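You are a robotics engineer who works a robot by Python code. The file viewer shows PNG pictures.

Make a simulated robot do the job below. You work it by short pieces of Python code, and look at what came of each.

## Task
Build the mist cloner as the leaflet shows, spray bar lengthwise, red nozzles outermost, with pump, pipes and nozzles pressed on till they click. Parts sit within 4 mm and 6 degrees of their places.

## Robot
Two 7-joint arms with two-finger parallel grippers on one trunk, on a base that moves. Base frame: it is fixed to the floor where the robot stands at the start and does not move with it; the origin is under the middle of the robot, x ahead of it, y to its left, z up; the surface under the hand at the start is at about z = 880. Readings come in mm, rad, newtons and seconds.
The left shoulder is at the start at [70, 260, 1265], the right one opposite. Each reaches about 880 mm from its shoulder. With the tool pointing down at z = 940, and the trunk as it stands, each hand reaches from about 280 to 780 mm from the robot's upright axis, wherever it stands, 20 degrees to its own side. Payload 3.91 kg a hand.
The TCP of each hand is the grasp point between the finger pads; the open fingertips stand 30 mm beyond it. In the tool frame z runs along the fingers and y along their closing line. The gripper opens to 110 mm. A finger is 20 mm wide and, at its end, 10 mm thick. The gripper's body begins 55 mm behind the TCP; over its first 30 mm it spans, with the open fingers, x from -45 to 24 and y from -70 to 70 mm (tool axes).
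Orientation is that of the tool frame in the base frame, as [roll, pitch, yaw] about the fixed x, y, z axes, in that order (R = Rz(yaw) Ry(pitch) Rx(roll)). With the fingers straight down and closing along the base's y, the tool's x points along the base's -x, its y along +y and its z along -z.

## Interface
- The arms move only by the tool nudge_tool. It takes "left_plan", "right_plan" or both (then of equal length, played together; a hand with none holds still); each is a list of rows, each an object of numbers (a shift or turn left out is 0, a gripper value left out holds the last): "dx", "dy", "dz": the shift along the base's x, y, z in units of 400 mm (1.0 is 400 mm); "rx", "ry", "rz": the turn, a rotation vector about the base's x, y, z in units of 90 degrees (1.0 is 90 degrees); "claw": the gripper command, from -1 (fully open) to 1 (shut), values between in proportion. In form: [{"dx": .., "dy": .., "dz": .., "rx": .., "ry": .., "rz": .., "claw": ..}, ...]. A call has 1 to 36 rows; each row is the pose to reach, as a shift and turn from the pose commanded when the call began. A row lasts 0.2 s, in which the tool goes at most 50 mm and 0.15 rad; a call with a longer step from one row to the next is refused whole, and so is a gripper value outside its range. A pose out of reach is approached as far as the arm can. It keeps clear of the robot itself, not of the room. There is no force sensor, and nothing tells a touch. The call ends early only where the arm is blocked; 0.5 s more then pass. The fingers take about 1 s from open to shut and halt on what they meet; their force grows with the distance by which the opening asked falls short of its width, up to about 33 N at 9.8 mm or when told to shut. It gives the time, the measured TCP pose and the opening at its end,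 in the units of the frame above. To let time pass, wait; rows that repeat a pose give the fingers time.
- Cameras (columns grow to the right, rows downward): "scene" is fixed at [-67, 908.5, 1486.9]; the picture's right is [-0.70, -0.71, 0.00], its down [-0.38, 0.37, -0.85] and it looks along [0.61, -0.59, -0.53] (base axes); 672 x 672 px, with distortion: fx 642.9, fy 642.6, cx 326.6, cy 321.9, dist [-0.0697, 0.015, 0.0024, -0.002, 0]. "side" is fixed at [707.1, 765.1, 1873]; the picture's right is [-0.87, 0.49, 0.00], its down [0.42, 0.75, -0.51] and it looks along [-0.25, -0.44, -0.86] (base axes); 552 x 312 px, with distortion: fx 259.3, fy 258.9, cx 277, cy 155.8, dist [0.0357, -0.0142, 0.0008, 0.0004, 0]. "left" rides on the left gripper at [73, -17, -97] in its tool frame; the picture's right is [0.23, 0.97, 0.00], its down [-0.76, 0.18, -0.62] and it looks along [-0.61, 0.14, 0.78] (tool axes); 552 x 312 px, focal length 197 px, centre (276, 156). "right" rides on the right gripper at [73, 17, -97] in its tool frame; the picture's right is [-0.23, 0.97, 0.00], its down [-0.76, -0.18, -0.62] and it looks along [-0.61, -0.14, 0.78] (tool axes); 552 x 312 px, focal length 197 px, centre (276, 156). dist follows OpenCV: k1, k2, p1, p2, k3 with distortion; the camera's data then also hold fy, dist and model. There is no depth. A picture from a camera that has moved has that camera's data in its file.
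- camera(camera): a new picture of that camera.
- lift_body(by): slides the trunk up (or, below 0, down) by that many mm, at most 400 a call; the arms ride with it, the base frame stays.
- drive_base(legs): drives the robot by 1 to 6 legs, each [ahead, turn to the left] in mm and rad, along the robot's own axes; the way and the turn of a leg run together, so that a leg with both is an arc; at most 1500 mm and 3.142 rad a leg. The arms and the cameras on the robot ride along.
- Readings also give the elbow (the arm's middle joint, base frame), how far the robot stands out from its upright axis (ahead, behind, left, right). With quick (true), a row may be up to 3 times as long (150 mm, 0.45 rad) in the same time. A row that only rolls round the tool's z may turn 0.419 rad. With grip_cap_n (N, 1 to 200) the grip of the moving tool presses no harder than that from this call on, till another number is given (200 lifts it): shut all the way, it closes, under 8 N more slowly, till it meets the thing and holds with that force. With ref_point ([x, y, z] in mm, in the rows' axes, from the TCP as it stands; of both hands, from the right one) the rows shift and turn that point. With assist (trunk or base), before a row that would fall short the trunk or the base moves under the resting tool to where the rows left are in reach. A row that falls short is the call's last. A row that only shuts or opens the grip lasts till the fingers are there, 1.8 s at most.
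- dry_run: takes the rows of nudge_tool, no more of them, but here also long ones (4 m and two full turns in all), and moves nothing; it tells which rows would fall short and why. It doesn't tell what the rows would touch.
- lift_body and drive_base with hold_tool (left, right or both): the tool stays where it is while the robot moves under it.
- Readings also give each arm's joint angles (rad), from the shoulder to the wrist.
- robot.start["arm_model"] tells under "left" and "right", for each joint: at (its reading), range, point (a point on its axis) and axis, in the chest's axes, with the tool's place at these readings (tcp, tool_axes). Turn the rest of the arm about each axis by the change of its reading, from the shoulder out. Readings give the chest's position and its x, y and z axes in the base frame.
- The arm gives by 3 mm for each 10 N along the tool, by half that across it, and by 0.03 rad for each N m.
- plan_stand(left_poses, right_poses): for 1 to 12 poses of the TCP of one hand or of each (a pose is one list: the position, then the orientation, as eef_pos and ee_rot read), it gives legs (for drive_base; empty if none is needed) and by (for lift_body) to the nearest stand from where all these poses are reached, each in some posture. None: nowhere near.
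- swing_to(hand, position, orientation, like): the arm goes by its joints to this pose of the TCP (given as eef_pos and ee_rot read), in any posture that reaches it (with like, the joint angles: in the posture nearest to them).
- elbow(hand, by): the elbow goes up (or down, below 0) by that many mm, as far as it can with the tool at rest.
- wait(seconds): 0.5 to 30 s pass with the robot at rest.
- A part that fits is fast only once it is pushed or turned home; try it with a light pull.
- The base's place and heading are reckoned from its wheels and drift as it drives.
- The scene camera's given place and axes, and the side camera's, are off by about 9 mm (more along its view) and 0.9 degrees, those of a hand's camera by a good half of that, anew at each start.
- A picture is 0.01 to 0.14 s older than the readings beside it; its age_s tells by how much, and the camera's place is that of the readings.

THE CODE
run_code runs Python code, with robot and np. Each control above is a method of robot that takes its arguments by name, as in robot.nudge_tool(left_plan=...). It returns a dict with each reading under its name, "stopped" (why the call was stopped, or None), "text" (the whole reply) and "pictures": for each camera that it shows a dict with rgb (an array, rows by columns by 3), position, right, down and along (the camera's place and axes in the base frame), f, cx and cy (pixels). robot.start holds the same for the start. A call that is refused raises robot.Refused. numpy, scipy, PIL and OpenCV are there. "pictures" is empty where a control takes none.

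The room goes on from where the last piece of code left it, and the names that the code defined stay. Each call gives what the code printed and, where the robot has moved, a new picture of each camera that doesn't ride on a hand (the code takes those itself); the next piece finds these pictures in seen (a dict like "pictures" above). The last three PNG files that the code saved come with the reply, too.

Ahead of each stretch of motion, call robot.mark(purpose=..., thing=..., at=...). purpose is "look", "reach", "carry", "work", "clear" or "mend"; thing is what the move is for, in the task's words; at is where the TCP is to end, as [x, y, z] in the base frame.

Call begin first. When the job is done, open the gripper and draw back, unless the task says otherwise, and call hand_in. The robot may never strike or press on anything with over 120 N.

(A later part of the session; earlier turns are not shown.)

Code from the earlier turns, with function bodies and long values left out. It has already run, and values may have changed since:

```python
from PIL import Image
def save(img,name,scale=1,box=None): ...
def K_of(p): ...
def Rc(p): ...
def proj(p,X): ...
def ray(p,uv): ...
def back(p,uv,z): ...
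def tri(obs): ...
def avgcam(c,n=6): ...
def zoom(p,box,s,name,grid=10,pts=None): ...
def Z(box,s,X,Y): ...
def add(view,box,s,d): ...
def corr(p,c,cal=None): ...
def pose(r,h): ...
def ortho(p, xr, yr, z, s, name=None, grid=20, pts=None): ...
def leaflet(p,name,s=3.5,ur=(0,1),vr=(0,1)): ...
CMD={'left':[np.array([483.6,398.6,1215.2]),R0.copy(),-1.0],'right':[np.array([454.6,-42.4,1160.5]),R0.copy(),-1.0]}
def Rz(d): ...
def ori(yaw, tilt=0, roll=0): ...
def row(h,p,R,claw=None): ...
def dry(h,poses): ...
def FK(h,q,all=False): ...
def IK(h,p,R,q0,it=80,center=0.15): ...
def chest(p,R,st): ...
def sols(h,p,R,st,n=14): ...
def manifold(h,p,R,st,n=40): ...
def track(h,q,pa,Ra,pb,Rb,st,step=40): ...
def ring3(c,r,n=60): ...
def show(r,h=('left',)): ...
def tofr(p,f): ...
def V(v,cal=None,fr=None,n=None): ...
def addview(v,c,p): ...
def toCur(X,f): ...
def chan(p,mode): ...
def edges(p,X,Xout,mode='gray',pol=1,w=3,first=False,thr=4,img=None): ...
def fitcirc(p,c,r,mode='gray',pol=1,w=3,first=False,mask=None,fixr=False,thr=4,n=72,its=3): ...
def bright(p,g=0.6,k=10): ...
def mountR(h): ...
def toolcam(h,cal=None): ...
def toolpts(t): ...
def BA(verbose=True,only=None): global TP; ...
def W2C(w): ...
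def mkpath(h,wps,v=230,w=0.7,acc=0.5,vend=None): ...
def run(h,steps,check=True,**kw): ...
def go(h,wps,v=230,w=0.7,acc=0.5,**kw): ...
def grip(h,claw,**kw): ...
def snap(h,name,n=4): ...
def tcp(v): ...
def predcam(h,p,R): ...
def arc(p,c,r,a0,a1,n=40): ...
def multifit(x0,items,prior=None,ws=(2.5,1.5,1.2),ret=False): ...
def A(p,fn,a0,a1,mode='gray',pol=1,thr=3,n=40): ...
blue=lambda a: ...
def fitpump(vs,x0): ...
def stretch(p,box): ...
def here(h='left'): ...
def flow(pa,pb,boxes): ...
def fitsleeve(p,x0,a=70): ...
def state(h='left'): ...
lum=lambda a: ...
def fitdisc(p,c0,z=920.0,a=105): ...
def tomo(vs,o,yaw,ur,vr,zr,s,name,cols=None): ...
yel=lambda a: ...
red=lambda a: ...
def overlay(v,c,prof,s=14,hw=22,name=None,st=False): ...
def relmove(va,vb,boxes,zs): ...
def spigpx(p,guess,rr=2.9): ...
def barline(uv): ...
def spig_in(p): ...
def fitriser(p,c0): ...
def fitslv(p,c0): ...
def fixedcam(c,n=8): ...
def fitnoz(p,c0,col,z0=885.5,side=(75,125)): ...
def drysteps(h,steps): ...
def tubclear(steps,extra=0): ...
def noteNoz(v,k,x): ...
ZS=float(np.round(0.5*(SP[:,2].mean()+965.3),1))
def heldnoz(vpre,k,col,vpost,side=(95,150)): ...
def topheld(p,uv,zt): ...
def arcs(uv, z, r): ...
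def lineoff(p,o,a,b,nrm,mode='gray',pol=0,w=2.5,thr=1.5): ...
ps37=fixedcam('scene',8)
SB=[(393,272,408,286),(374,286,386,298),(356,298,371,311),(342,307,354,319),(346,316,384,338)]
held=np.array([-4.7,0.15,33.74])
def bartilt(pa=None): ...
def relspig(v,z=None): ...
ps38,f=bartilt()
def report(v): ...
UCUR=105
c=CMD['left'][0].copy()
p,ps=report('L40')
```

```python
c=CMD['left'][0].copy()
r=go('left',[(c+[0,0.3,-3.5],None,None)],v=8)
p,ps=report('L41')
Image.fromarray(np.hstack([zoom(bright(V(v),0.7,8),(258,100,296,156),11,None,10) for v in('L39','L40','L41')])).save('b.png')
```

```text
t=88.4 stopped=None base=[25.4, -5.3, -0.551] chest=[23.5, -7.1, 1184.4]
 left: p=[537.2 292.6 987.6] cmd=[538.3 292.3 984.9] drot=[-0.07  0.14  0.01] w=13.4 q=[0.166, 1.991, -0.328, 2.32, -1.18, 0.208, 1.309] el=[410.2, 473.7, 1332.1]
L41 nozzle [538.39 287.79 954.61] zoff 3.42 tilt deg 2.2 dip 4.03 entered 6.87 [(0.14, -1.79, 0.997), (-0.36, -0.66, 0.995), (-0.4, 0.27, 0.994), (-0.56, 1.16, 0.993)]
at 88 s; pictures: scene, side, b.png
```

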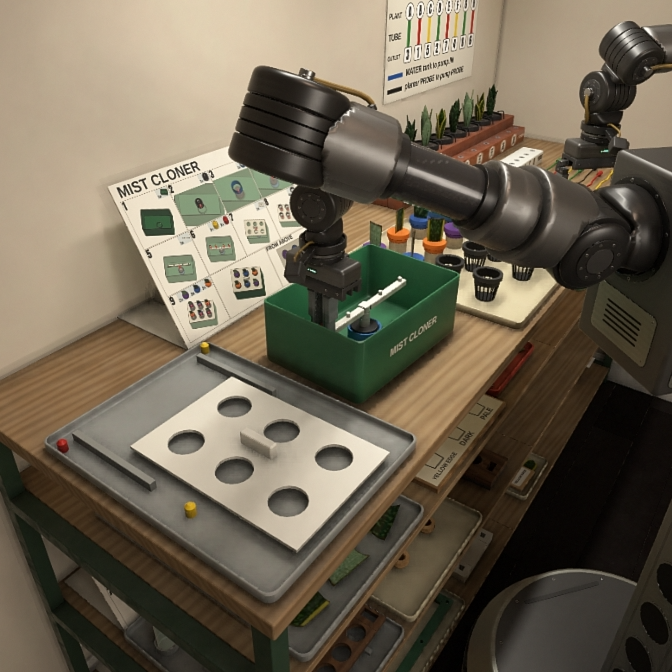

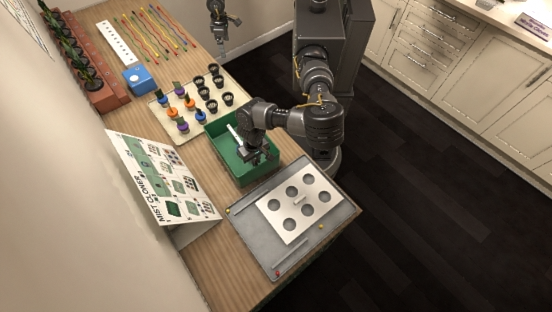

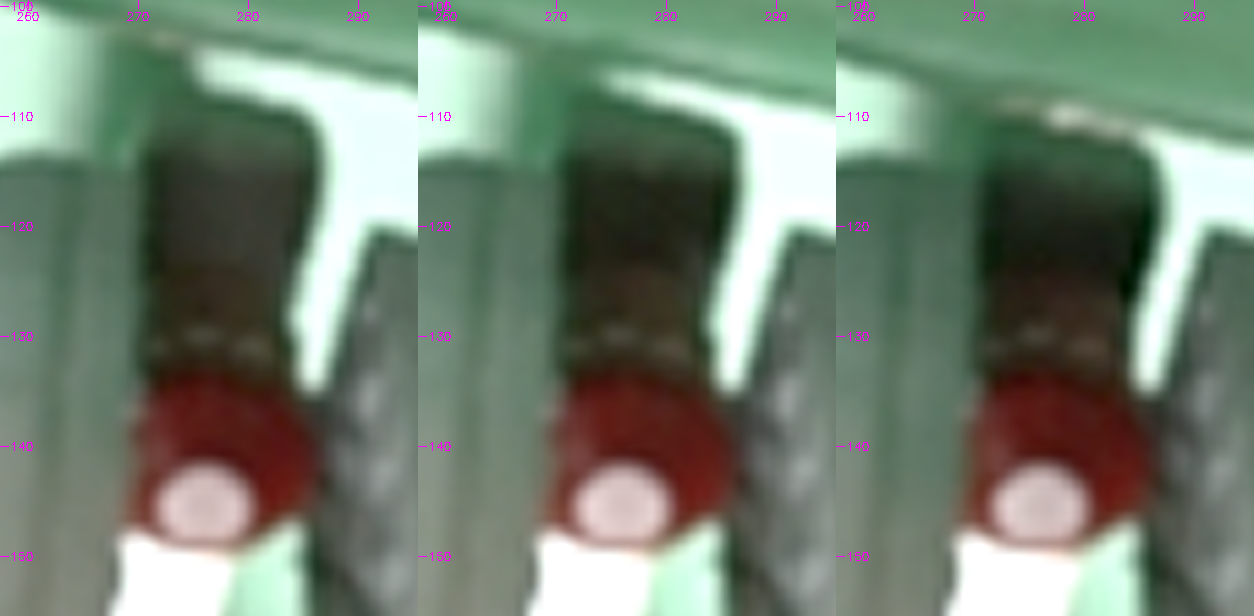

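```python
c=CMD['left'][0].copy()
r=go('left',[(c+[0,0.1,-2.7],None,None)],v=8)
p,ps=report('L42')
Image.fromarray(np.hstack([zoom(bright(V(v),0.7,8),(258,100,296,156),11,None,10) for v in('L40','L41','L42')])).save('b.png')
```

```text
t=89.5 stopped=None base=[25.3, -5.3, -0.551] chest=[24.6, -5.7, 1184.8]
 left: p=[536.6 294.5 983.2] cmd=[538.3 292.4 982.2] drot=[-0.01  0.09  0.01] w=13.4 q=[0.171, 1.988, -0.342, 2.321, -1.18, 0.197, 1.307] el=[406.3, 478.6, 1332.3]
L42 nozzle [537.89 290.63 950.57] zoff 2.1 tilt deg 4.92 dip 9.01 entered 5.92 [(-0.5, -4.11, 0.988), (-1.53, -1.54, 0.982), (-1.71, 0.53, 0.977), (-1.88, 2.49, 0.978)]
at 89 s; pictures: scene, side, b.png
```

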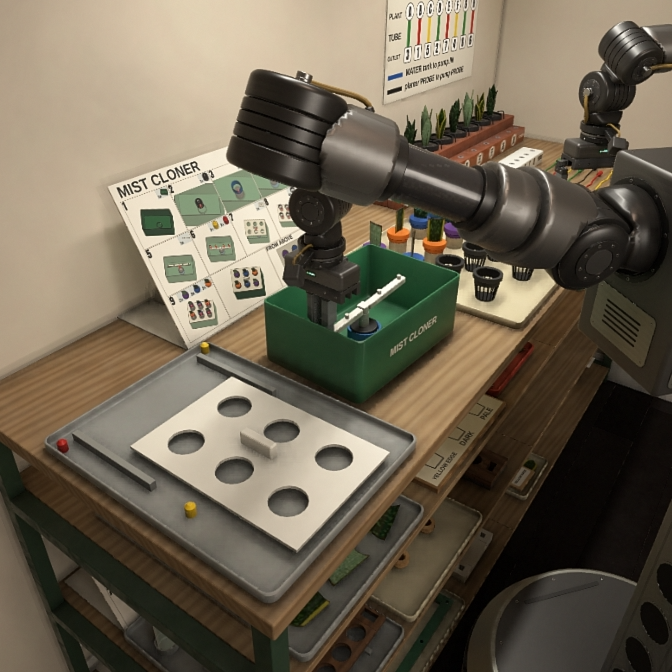

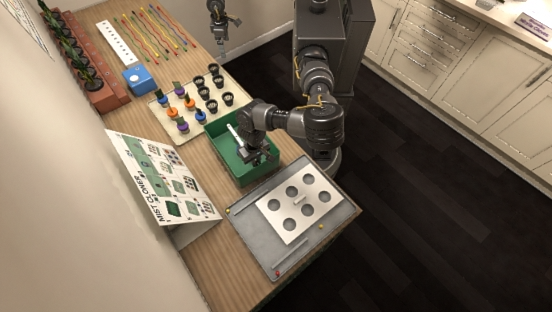

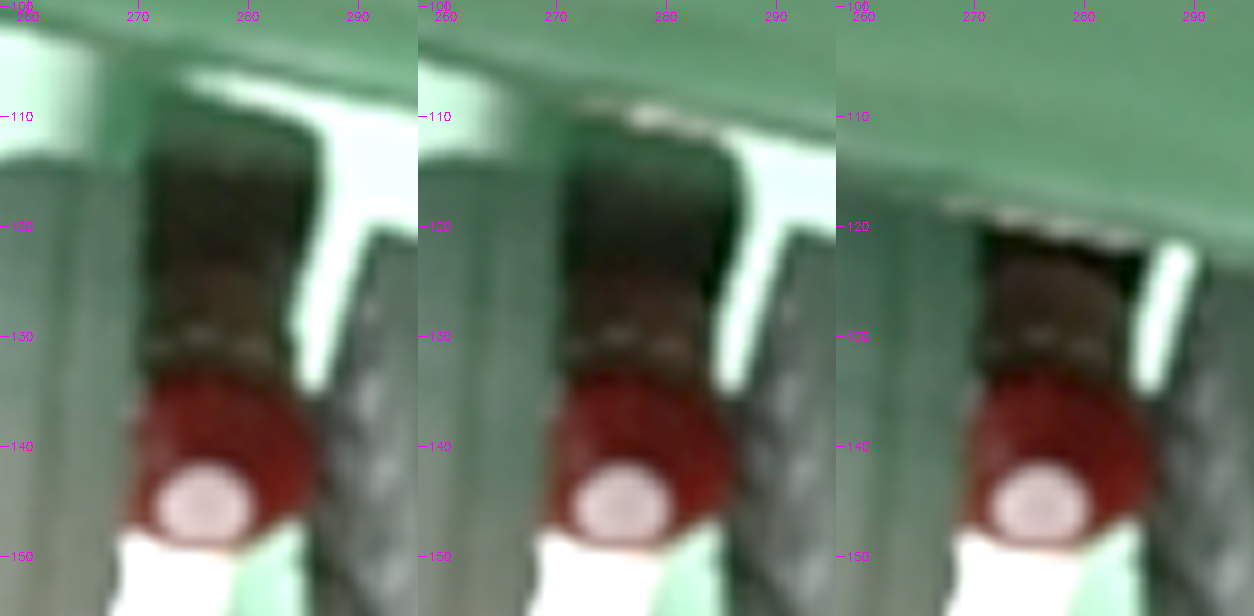

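```python
ps42=fixedcam('scene',10)
a=zoom(stretch(ps37,(335,270,410,345)),(335,268,412,345),8.5,None,10); b=zoom(stretch(ps42,(335,270,410,345)),(335,268,412,345),8.5,None,10); Image.fromarray(np.hstack([a,b])).save('a.png')
print('pump/sleeve',flow(ps37,ps42,[(368,316,384,336),(350,328,378,339),(357,318,372,330)]),'38',flow(ps37,ps38,[(368,316,384,336),(350,328,378,339),(357,318,372,330)]))
print('tub',flow(ps37,ps42,[(430,262,465,300),(345,380,380,408),(380,310,445,362)]))
Image.fromarray(np.hstack([zoom(bright(V(v),0.8,4),(225,140,305,212),8,None,10) for v in('L41','L42')])).save('b.png')
```

```text
pump/sleeve [(-0.41, -0.07, 0.962), (-0.44, 0.17, 0.973), (-0.72, -0.29, 0.935)] 38 [(0.01, -0.01, 0.998), (-0.03, -0.01, 0.997), (-0.21, -0.01, 0.991)]
tub [(0.03, -0.02, 1.0), (-0.01, 0.05, 0.995), (0.03, -0.03, 0.999)]
at 89 s; pictures: a.png, b.png
```

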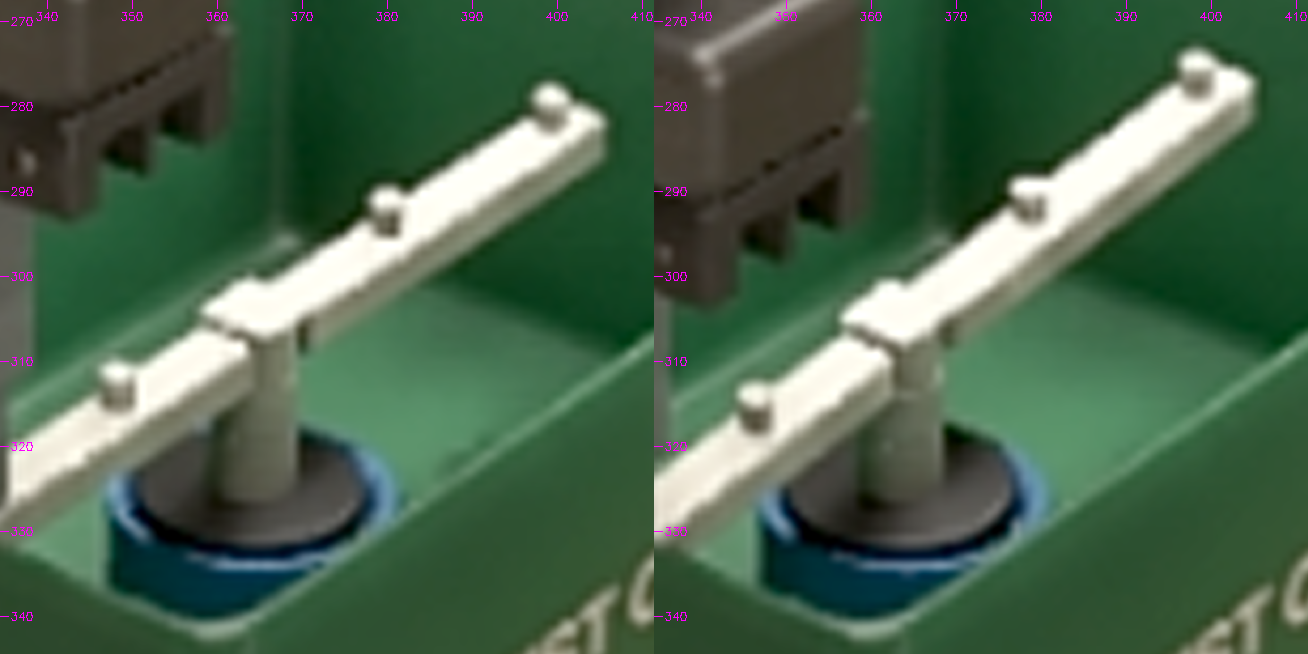

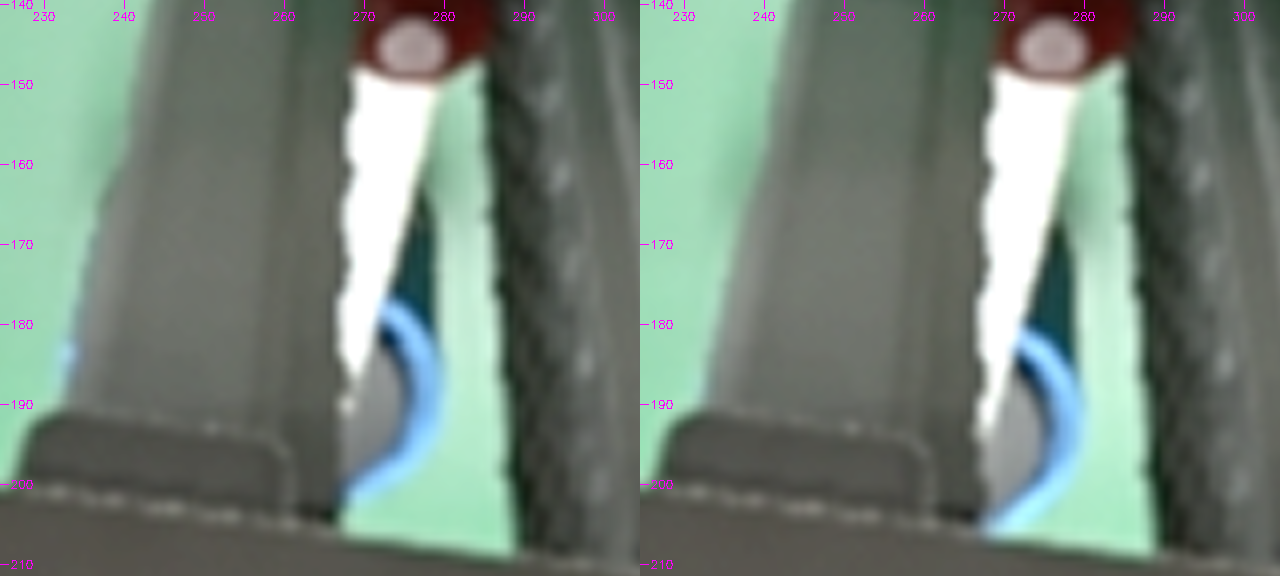

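```python
robot.mark(purpose='mend',thing='pump',at=[538,291,992])
c=CMD['left'][0].copy()
r=go('left',[([538.3,291.3,992.6],None,None)],v=12)
p,ps43=report('L43')
PB=[(368,316,384,336),(350,328,378,339),(357,318,372,330)]
print('pump',flow(ps37,ps43,PB))
a=zoom(stretch(ps37,(335,270,410,345)),(335,268,412,345),8.5,None,10); b=zoom(stretch(ps43,(335,270,410,345)),(335,268,412,345),8.5,None,10); Image.fromarray(np.hstack([a,b])).save('a.png')
Image.fromarray(np.hstack([zoom(bright(V(v),0.7,8),(258,100,296,156),11,None,10) for v in('L41','L42','L43')])).save('b.png')
```

```text
t=91.1 stopped=None base=[25.4, -5.4, -0.551] chest=[26.0, -5.6, 1184.1]
 left: p=[538.3 292.5 991.8] cmd=[538.3 291.3 992.6] drot=[-0.23  0.02  0.07] w=13.4 q=[0.178, 2.002, -0.33, 2.325, -1.18, 0.222, 1.312] el=[406.5, 473.3, 1336.6]
L43 nozzle [538.67 287.18 958.23] zoff -0.64 tilt deg 0.9 dip 1.65 entered 5.62 [(0.3, -1.35, 0.996), (0.04, -0.88, 0.998), (0.13, -0.53, 0.997), (0.06, -0.14, 0.998)]
pump [(-0.13, -0.07, 0.98), (-0.12, 0.08, 0.966), (0.02, -0.49, 0.99)]
at 91 s; pictures: scene, side, a.png, b.png
```

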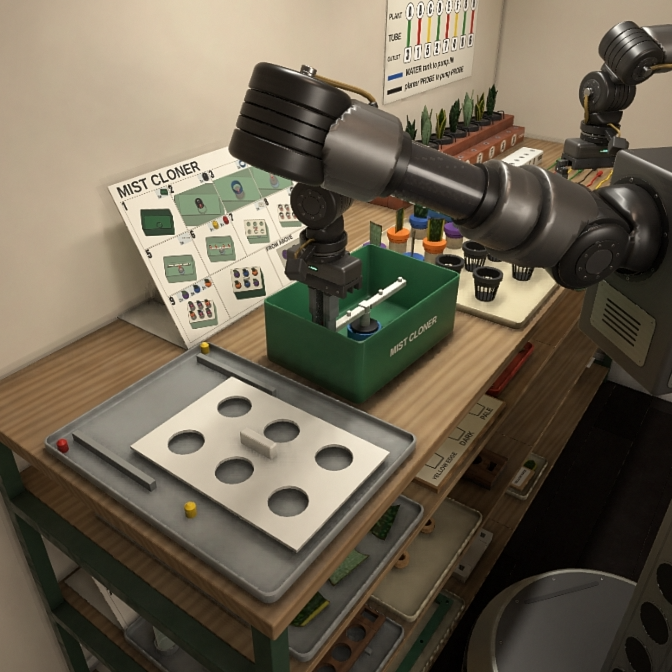

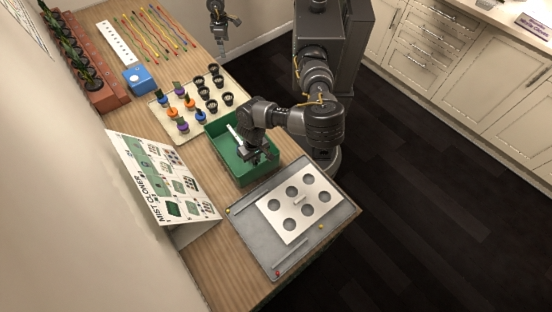

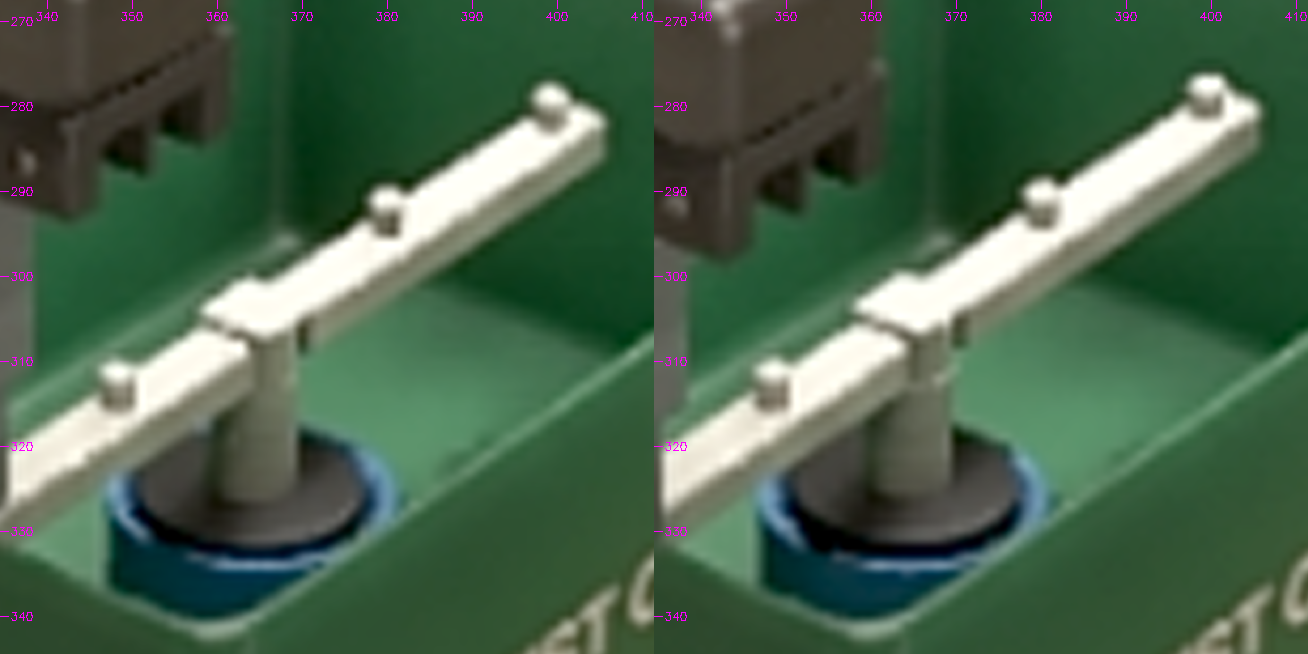

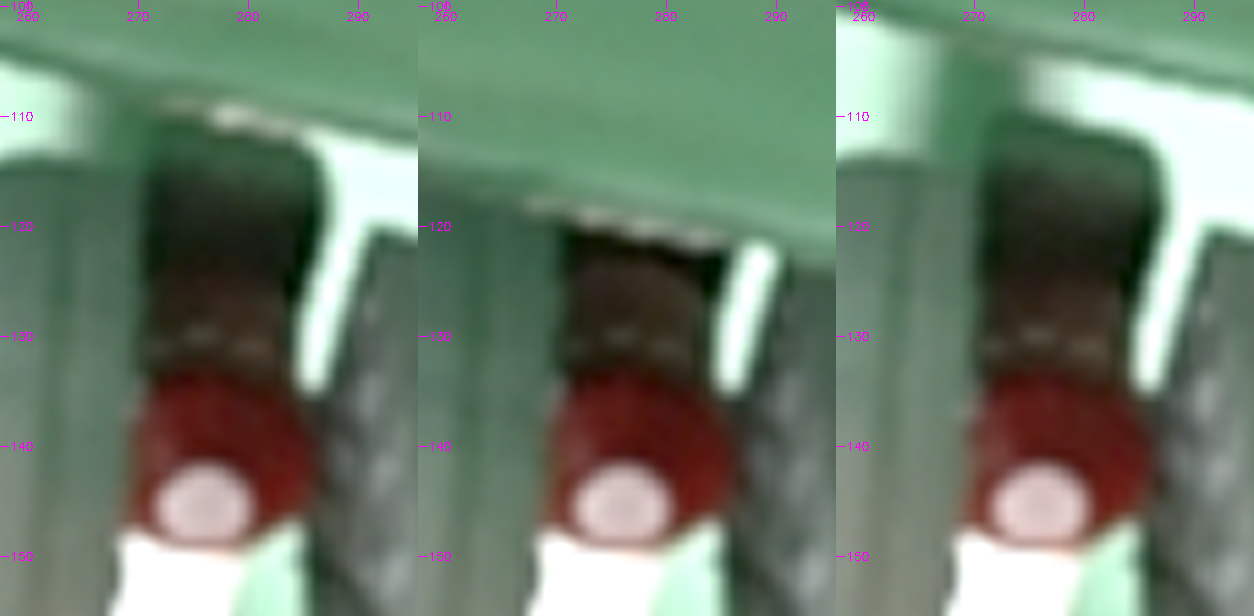

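```python
c=CMD['left'][0].copy(); Rt=CMD['left'][1]
r=run('left',[(c,Rt,W2C(30))]*2,check=False)
p=snap('left','L44'); ps44,f=bartilt(); print('released',f,flow(ps37,ps44,PB))
robot.mark(purpose='mend',thing='pump',at=[546.6,182,980])
r=go('left',[([c[0],c[1],1025],None,None,18),([546.7,182,1025],None,W2C(32),18),([546.7,182,980.5],None,None,0,70)],v=150)
p=snap('left','L45'); ps45,f=bartilt(); print(tcp('L45')[0].round(1),f)
a=zoom(ps44,(305,265,420,345),5.6,None,10); b=zoom(ps45,(305,265,420,345),5.6,None,10); Image.fromarray(np.hstack([a,b])).save('a.png')
zoom(p,(225,0,335,190),6,'b.png',10); zoom(bright(V('L44'),0.8,4),(240,95,315,200),10,'c.png',10)
```

```text
t=92.1 stopped=None base=[25.4, -5.3, -0.551] chest=[25.9, -5.5, 1184.2]
 left: p=[538.4 293.  991.6] cmd=[538.3 291.3 992.6] drot=[-0.24  0.07  0.07] w=30.0 q=[0.178, 2.0, -0.33, 2.325, -1.18, 0.222, 1.312] el=[406.5, 473.3, 1336.6]
released [(0.24, -0.84, 0.997), (0.05, -0.72, 0.997), (0.18, -0.6, 0.997), (0.19, -0.46, 0.991)] [(-0.16, -0.11, 0.982), (-0.17, -0.03, 0.963), (-0.04, -0.47, 0.986)]
t=94.4 stopped=None base=[25.4, -5.3, -0.551] chest=[26.1, -5.5, 1184.6]
 left: p=[545.3 181.1 978.7] cmd=[546.7 182.  980.5] drot=[-0.11 -0.1  -0.11] w=32.3 q=[-0.456, 2.187, 0.201, 2.372, -0.953, 0.155, 1.682] el=[487.9, 373.1, 1372.2]
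[545.5 180.9 978.7] [(0.23, -0.87, 0.994), (11.29, -7.89, 0.88), (0.05, -1.01, 0.925), (-1.21, -0.81, 0.836)]
at 94 s; pictures: scene, side, a.png, b.png, c.png
```

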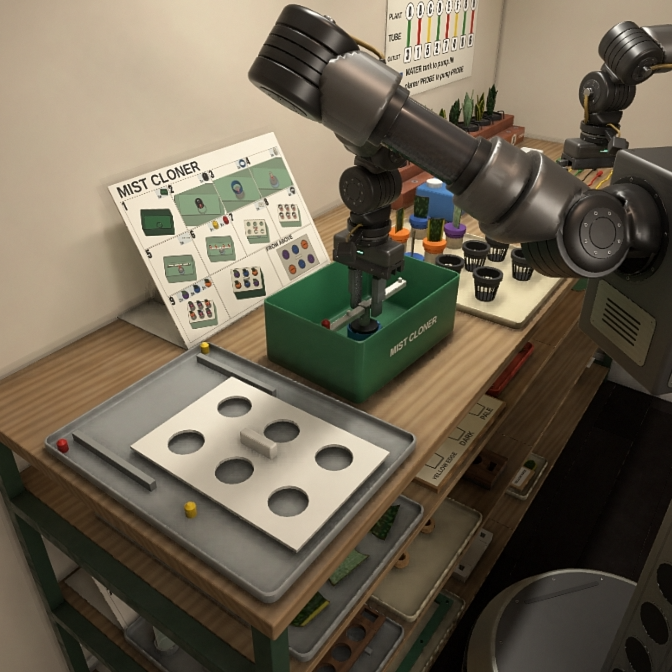

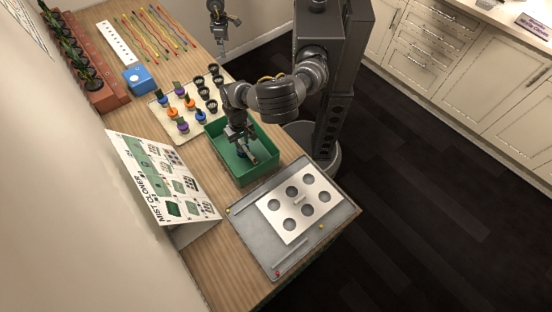

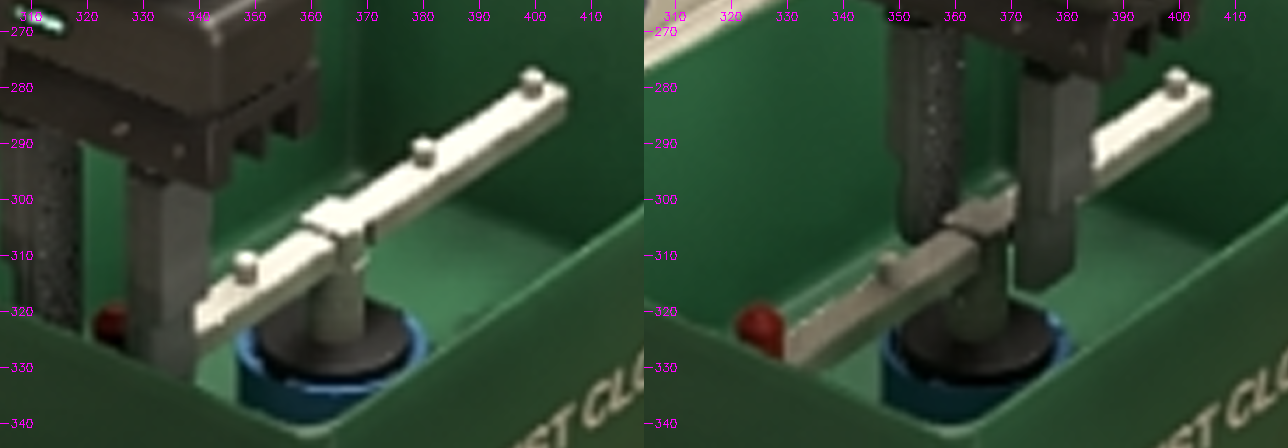

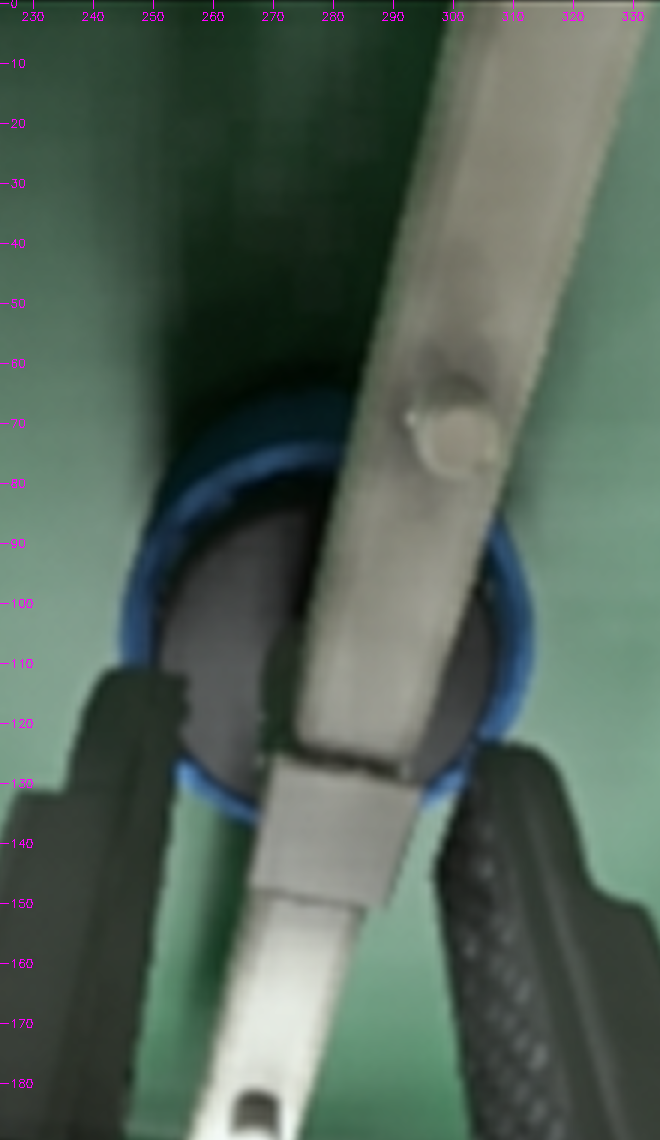

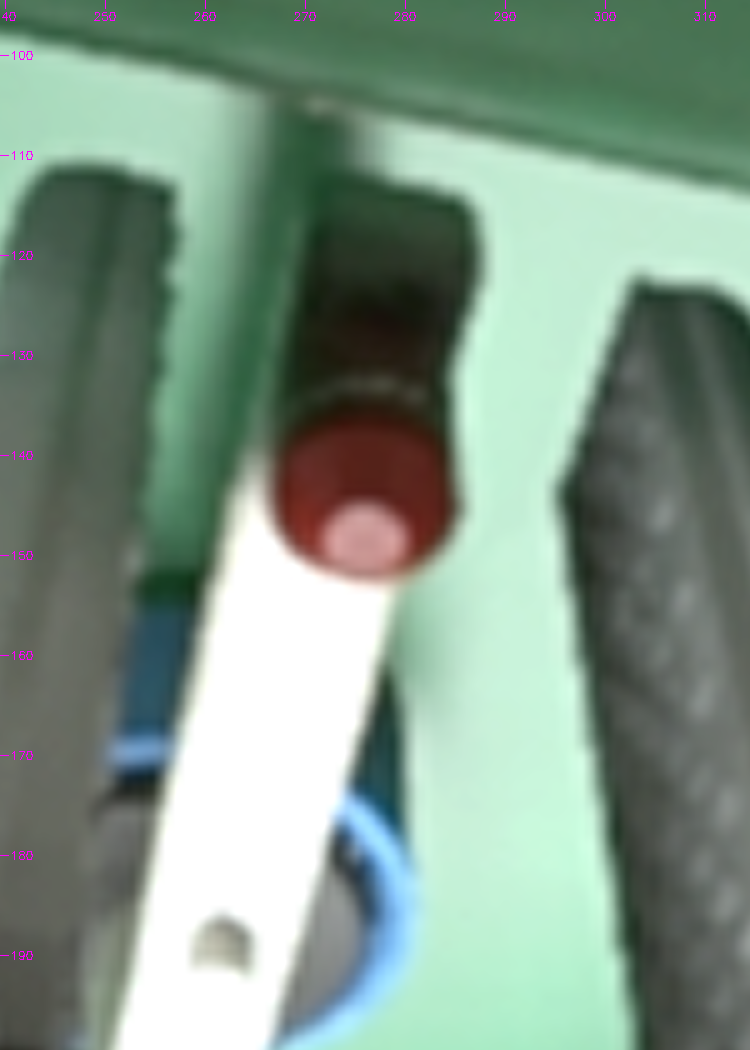

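```python
c=CMD['left'][0].copy(); Rt=CMD['left'][1]
r=run('left',[(c+[0.7,0.2,0],Rt,W2C(26)),(c+[0.7,0.2,0],Rt,1.0)],check=False)
p=snap('left','L46'); T46=tcp('L46')[0]; ps46,f=bartilt(); print(T46.round(1),f[0],flow(ps37,ps46,PB[1:2]))
c=CMD['left'][0].copy()
r=go('left',[([c[0],c[1],T46[2]-1.2-6.5],None,None)],v=12)
p=snap('left','L47'); ps47,f=bartilt(); print(tcp('L47')[0].round(1),f[0],flow(ps46,ps47,[(393,272,408,286),(318,316,334,328),(350,328,378,339)]))
print(flow(V('L46'),p,[(242,62,280,108),(290,58,315,84),(440,60,552,180)]))
```

```text
t=95.6 stopped=None base=[25.4, -5.3, -0.551] chest=[25.8, -5.6, 1184.6]
 left: p=[546.5 181.7 980.1] cmd=[547.4 182.2 980.5] drot=[-0.17  0.02  0.01] w=16.1 q=[-0.447, 2.182, 0.195, 2.368, -0.956, 0.161, 1.674] el=[484.8, 375.0, 1371.2]
[546.6 182.5 979.8] (0.84, -0.68, 0.996) [(1.15, -0.63, 0.672)]
t=97.2 stopped=None base=[25.4, -5.3, -0.551] chest=[23.9, -5.9, 1184.7]
 left: p=[547.4 181.7 977.2] cmd=[547.4 182.2 972.1] drot=[ 0.24 -0.07  0.12] w=16.0 q=[-0.463, 2.187, 0.199, 2.358, -0.953, 0.159, 1.672] el=[489.6, 371.0, 1370.9]
[547.2 182.6 978.3] (0.33, -0.02, 0.997) [(-0.56, 0.63, 0.995), (-0.32, 0.04, 0.987), (-0.24, 0.08, 0.992)]
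[(-0.32, -0.37, 0.991), (0.31, 0.21, 0.968), (0.77, 0.86, 0.999)]
at 97 s; pictures: scene, side
```

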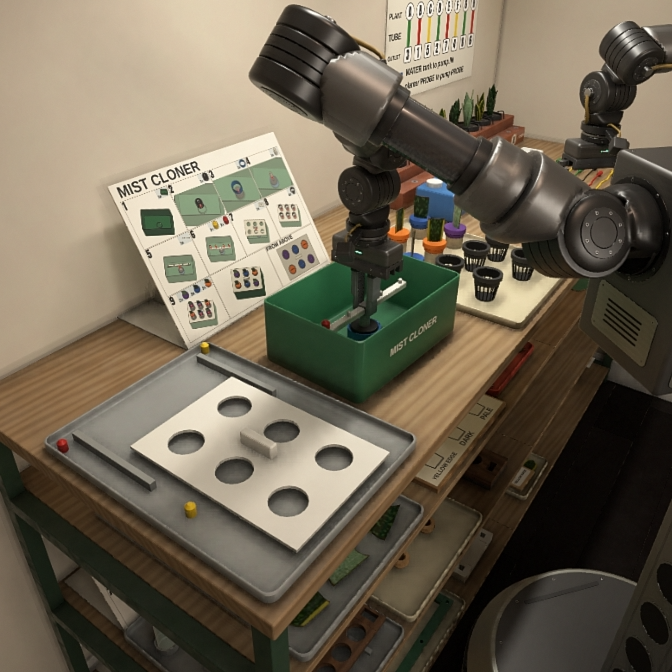

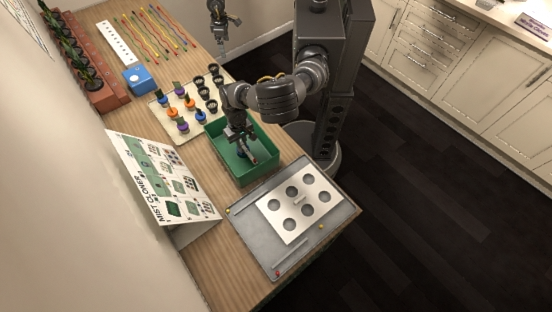

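```python
for nm,q in(('46',ps46),('47',ps47)): print(nm,flow(ps45,q,[(393,272,408,286),(318,316,334,328),(342,307,354,319),(352,326,376,334),(350,331,378,340)]))
Image.fromarray(np.hstack([zoom(stretch(q,(340,300,390,342)),(340,295,388,342),9,None,10) for q in(ps37,ps45,ps47)])).save('a.png')
Image.fromarray(np.hstack([zoom(bright(V(v),0.7,7),(238,55,320,160),5.3,None,10) for v in('L45','L46','L47')])).save('b.png')
```

```text
46 [(0.62, 0.2, 0.998), (0.25, 0.12, 0.987), (1.09, -0.19, 0.915), (0.05, -0.06, 0.97), (-0.1, -0.04, 0.993)]
47 [(0.07, 0.83, 0.996), (-0.05, 0.18, 0.997), (0.49, 0.35, 0.918), (-0.41, -0.01, 0.949), (-0.25, -0.02, 0.987)]
at 97 s; pictures: a.png, b.png
```

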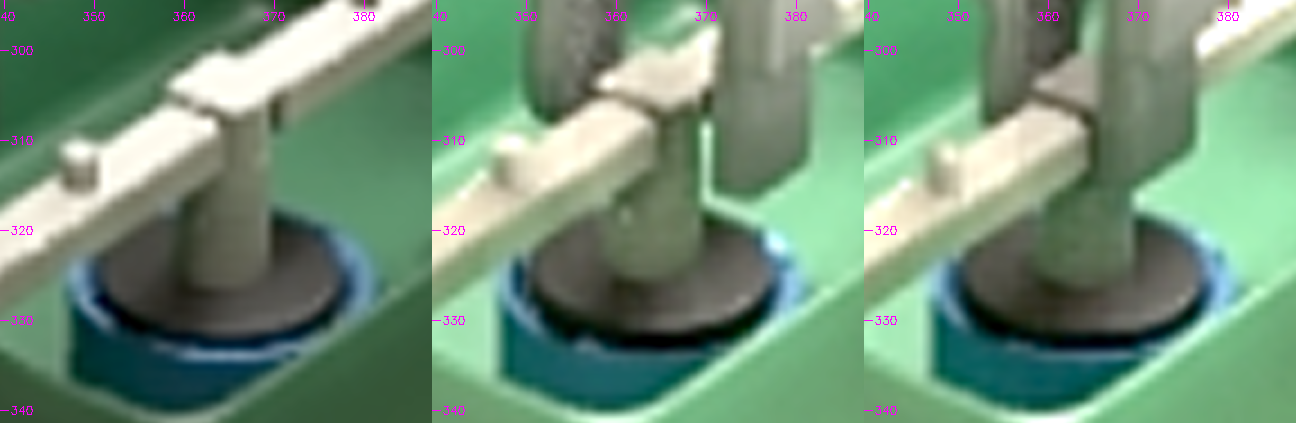

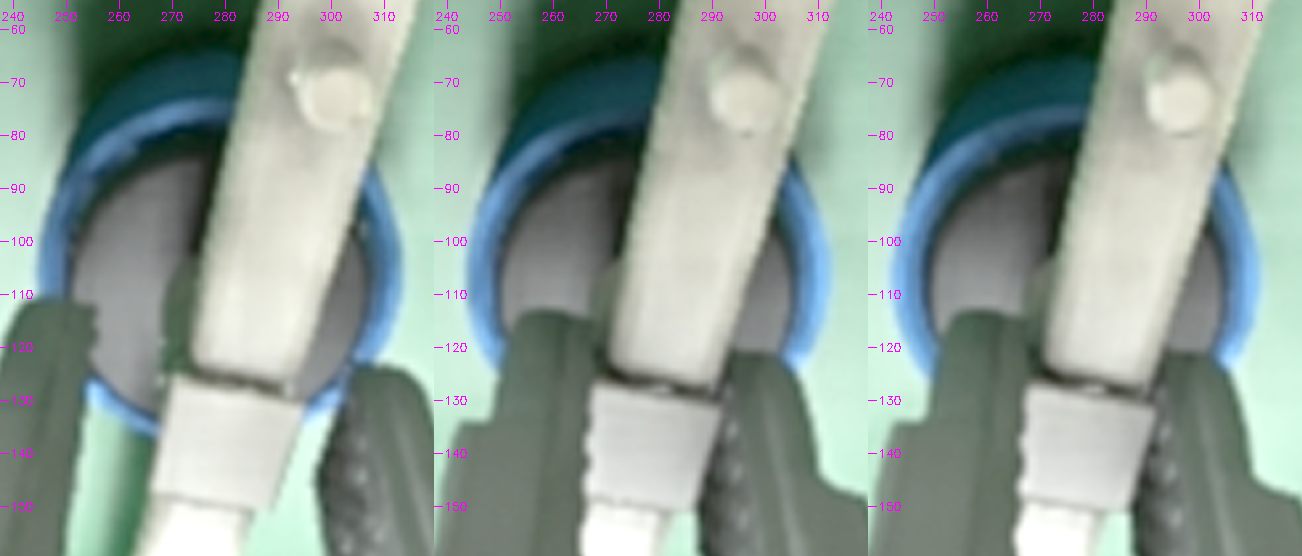

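```python
c=CMD['left'][0].copy()
r=go('left',[([c[0],c[1],982.3],None,None)],v=20)
p=snap('left','L48'); ps48,f=bartilt(); print(tcp('L48')[0].round(1))
BX=[(393,272,408,286),(318,316,334,328),(352,326,376,334),(350,331,378,340),(380,310,445,362)]
print(flow(ps47,ps48,BX)); print(flow(V('L47'),p,[(242,62,280,108),(290,58,315,84),(440,60,552,180)]))
Image.fromarray(np.hstack([zoom(stretch(q,(340,300,390,342)),(340,295,388,342),9,None,10) for q in(ps37,ps47,ps48)])).save('a.png')
```

```text
t=98.6 stopped=None base=[25.4, -5.3, -0.551] chest=[24.3, -7.4, 1184.4]
 left: p=[546.9 182.5 980.2] cmd=[547.4 182.2 982.3] drot=[0.15 0.28 0.01] w=16.0 q=[-0.454, 2.19, 0.199, 2.358, -0.955, 0.173, 1.672] el=[485.1, 370.0, 1374.4]
[547.8 181.5 980.4]
[(0.06, -1.03, 0.998), (-0.17, -0.32, 0.986), (0.24, -0.53, 0.98), (0.27, -0.27, 0.993), (0.0, -0.0, 1.0)]
[(0.17, -1.01, 0.994), (-0.02, -0.18, 0.988), (-0.95, -1.11, 0.963)]
at 99 s; pictures: scene, side, a.png
```

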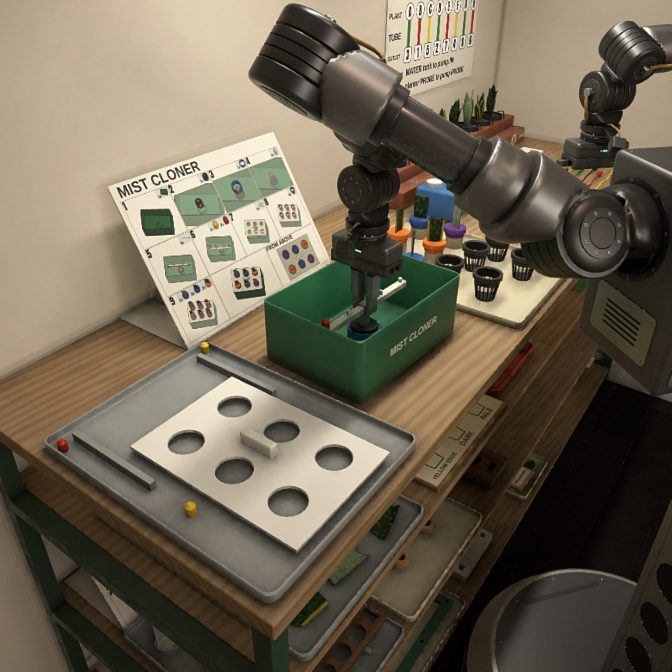

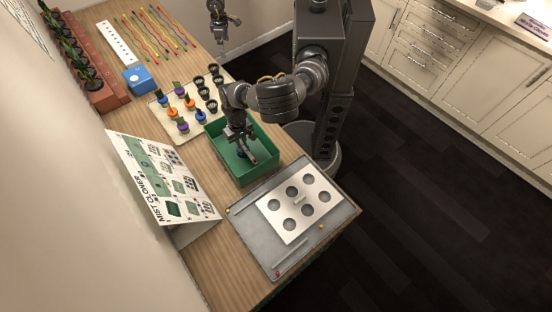

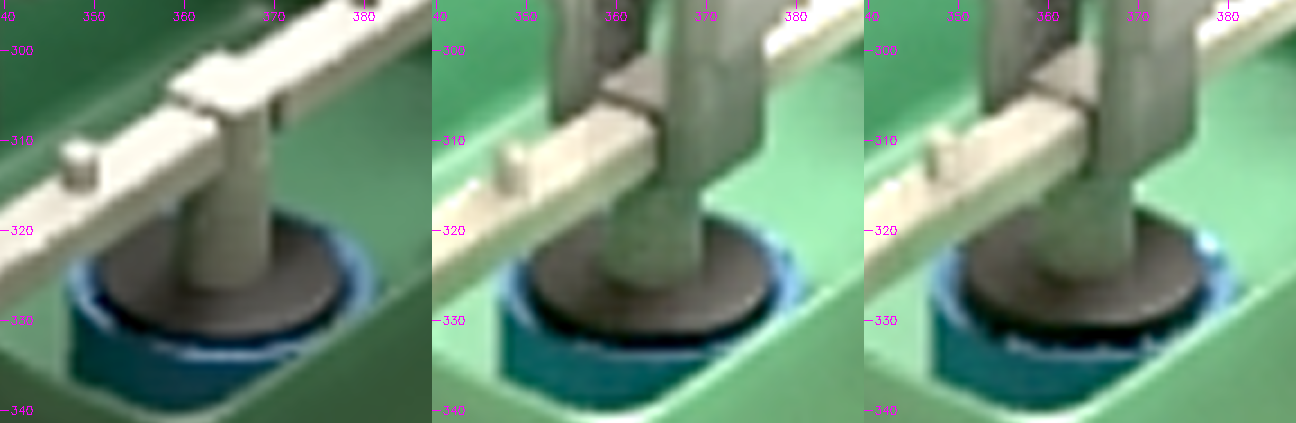

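```python
c=CMD['left'][0].copy()
r=go('left',[([c[0],c[1],993],None,None)],v=25)
p=snap('left','L49'); ps49=fixedcam('scene',6); print(tcp('L49')[0].round(1))
Image.fromarray(np.hstack([zoom(stretch(q,(310,265,412,342)),(310,265,412,342),6.5,None,10) for q in(ps47,ps49)])).save('a.png')
Image.fromarray(np.hstack([zoom(bright(V(v),0.7,7),(238,50,320,160),7,None,10) for v in('L47','L49')])).save('b.png')
```

```text
t=100.1 stopped=None base=[25.4, -5.3, -0.551] chest=[24.7, -7.6, 1184.5]
 left: p=[548.1 181.9 990.7] cmd=[547.4 182.2 993. ] drot=[0.11 0.1  0.01] w=16.0 q=[-0.412, 2.196, 0.197, 2.363, -0.967, 0.204, 1.676] el=[482.1, 374.8, 1381.3]
[547.9 182.1 991.6]
at 100 s; pictures: scene, side, a.png, b.png
```

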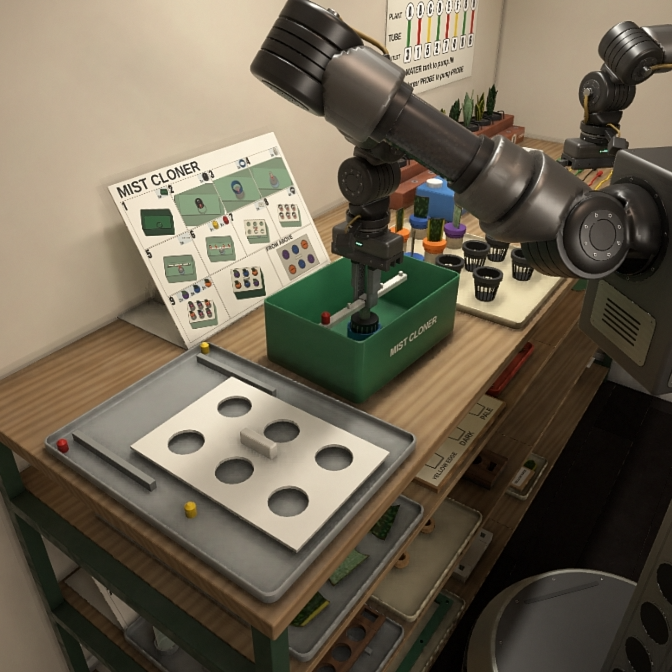

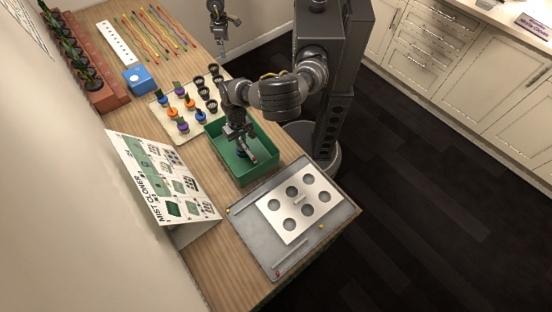

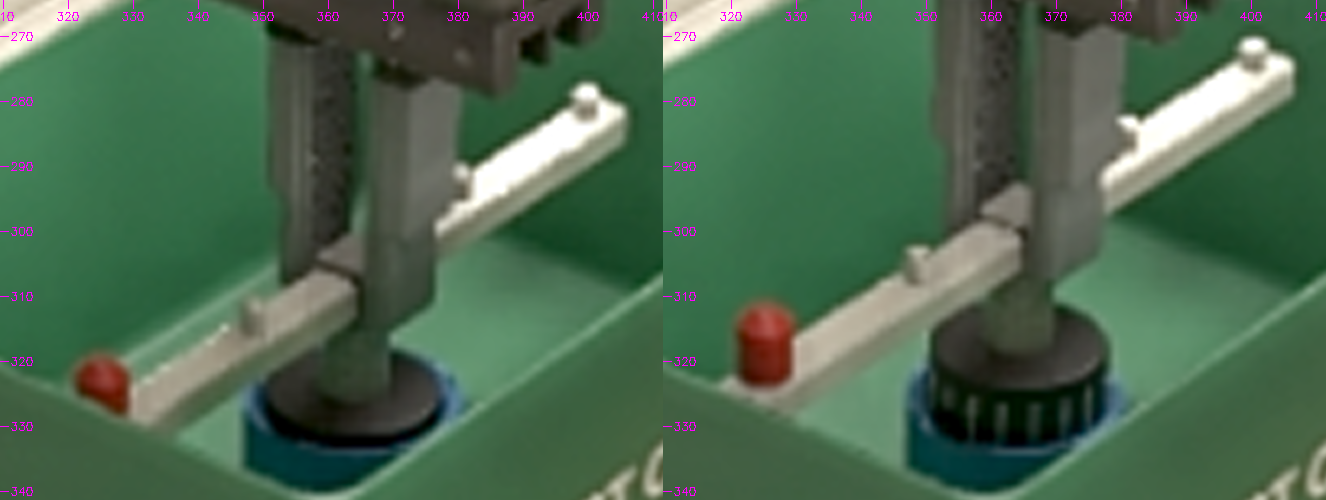

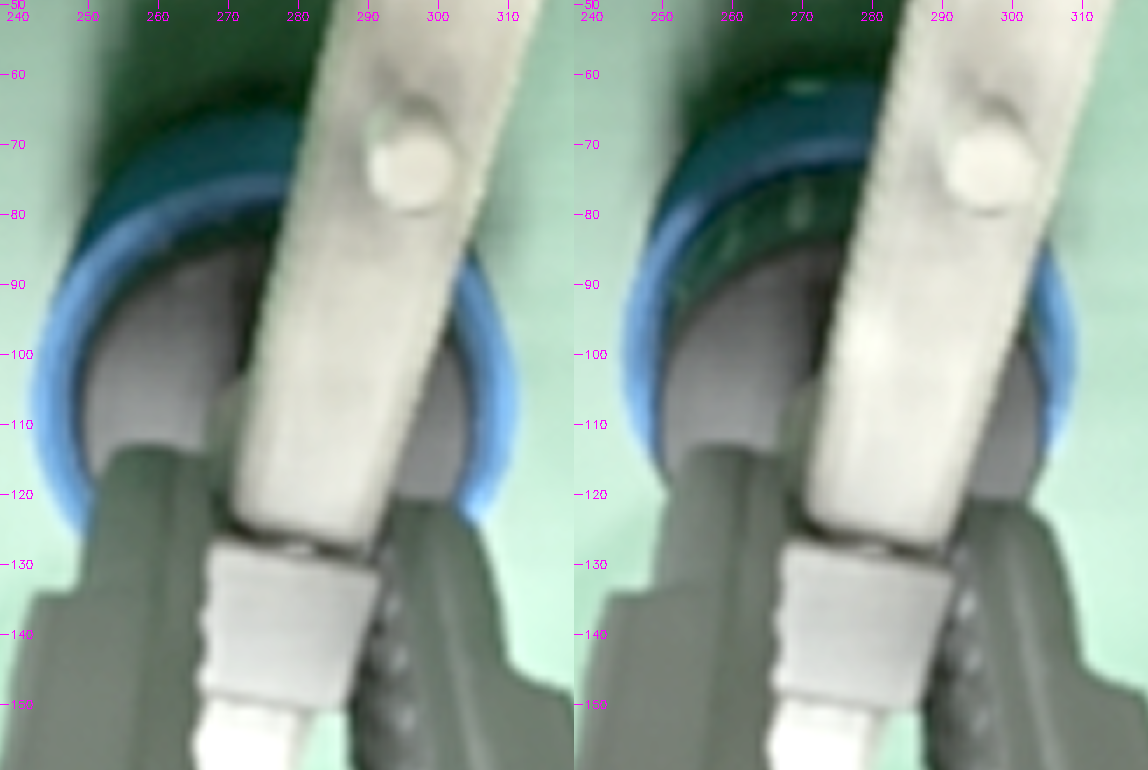

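```python
c=CMD['left'][0].copy()
r=go('left',[(c+[-0.6,-0.2,-3],None,None,2),([c[0]-0.6,c[1]-0.2,979.5],None,None)],v=18)
T=here()[0]; print(T.round(1))
if T[2]<981.8:
    c=CMD['left'][0].copy()
    r=go('left',[([c[0],c[1],971.5],None,None)],v=12)
    p=snap('left','L50'); ps50=fixedcam('scene',8); print(tcp('L50')[0].round(1),flow(ps47,ps50,BX))
    r=go('left',[([c[0],c[1],982.0],None,None)],v=20)
    p=snap('left','L51'); ps51=fixedcam('scene',8); print(tcp('L51')[0].round(1))
    print(flow(ps50,ps51,BX)); print(flow(V('L50'),p,[(242,62,280,108),(290,58,315,84),(440,60,552,180)]))
    Image.fromarray(np.hstack([zoom(stretch(q,(340,300,390,342)),(340,295,388,342),9,None,10) for q in(ps37,ps50,ps51)])).save('a.png')
```

```text
t=101.7 stopped=None base=[25.4, -5.3, -0.551] chest=[24.8, -7.3, 1184.5]
 left: p=[546.1 180.7 978.7] cmd=[546.8 182.  979.5] drot=[0.05 0.04 0.12] w=16.0 q=[-0.459, 2.194, 0.201, 2.365, -0.953, 0.164, 1.681] el=[485.7, 369.6, 1374.1]
[546.8 181.4 979.5]
t=103.1 stopped=None base=[25.4, -5.3, -0.551] chest=[24.5, -7.1, 1185.5]
 left: p=[547.6 182.5 978.2] cmd=[546.8 182.  971.5] drot=[ 0.19 -0.19  0.12] w=16.0 q=[-0.464, 2.189, 0.201, 2.361, -0.951, 0.155, 1.677] el=[488.3, 372.6, 1372.9]
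[547.  181.8 978.8] [(0.43, 0.04, 0.998), (0.21, 0.01, 0.992), (0.53, -0.49, 0.97), (0.19, -0.15, 0.991), (-0.01, -0.03, 0.999)]
t=104.5 stopped=None base=[25.4, -5.3, -0.551] chest=[26.8, -7.2, 1185.5]
 left: p=[546.8 182.1 981.4] cmd=[546.8 182.  982. ] drot=[0.11 0.1  0.07] w=16.0 q=[-0.449, 2.192, 0.199, 2.367, -0.955, 0.168, 1.679] el=[488.1, 370.9, 1377.1]
[546.8 182.4 981.3]
[(0.13, -1.34, 0.997), (-0.03, -0.47, 0.981), (0.07, -0.38, 0.964), (0.07, -0.12, 0.99), (0.02, 0.03, 0.999)]
[(0.3, -1.02, 0.992), (-0.01, -0.06, 0.985), (-2.05, -1.64, 0.958)]
at 105 s; pictures: scene, side, a.png
```

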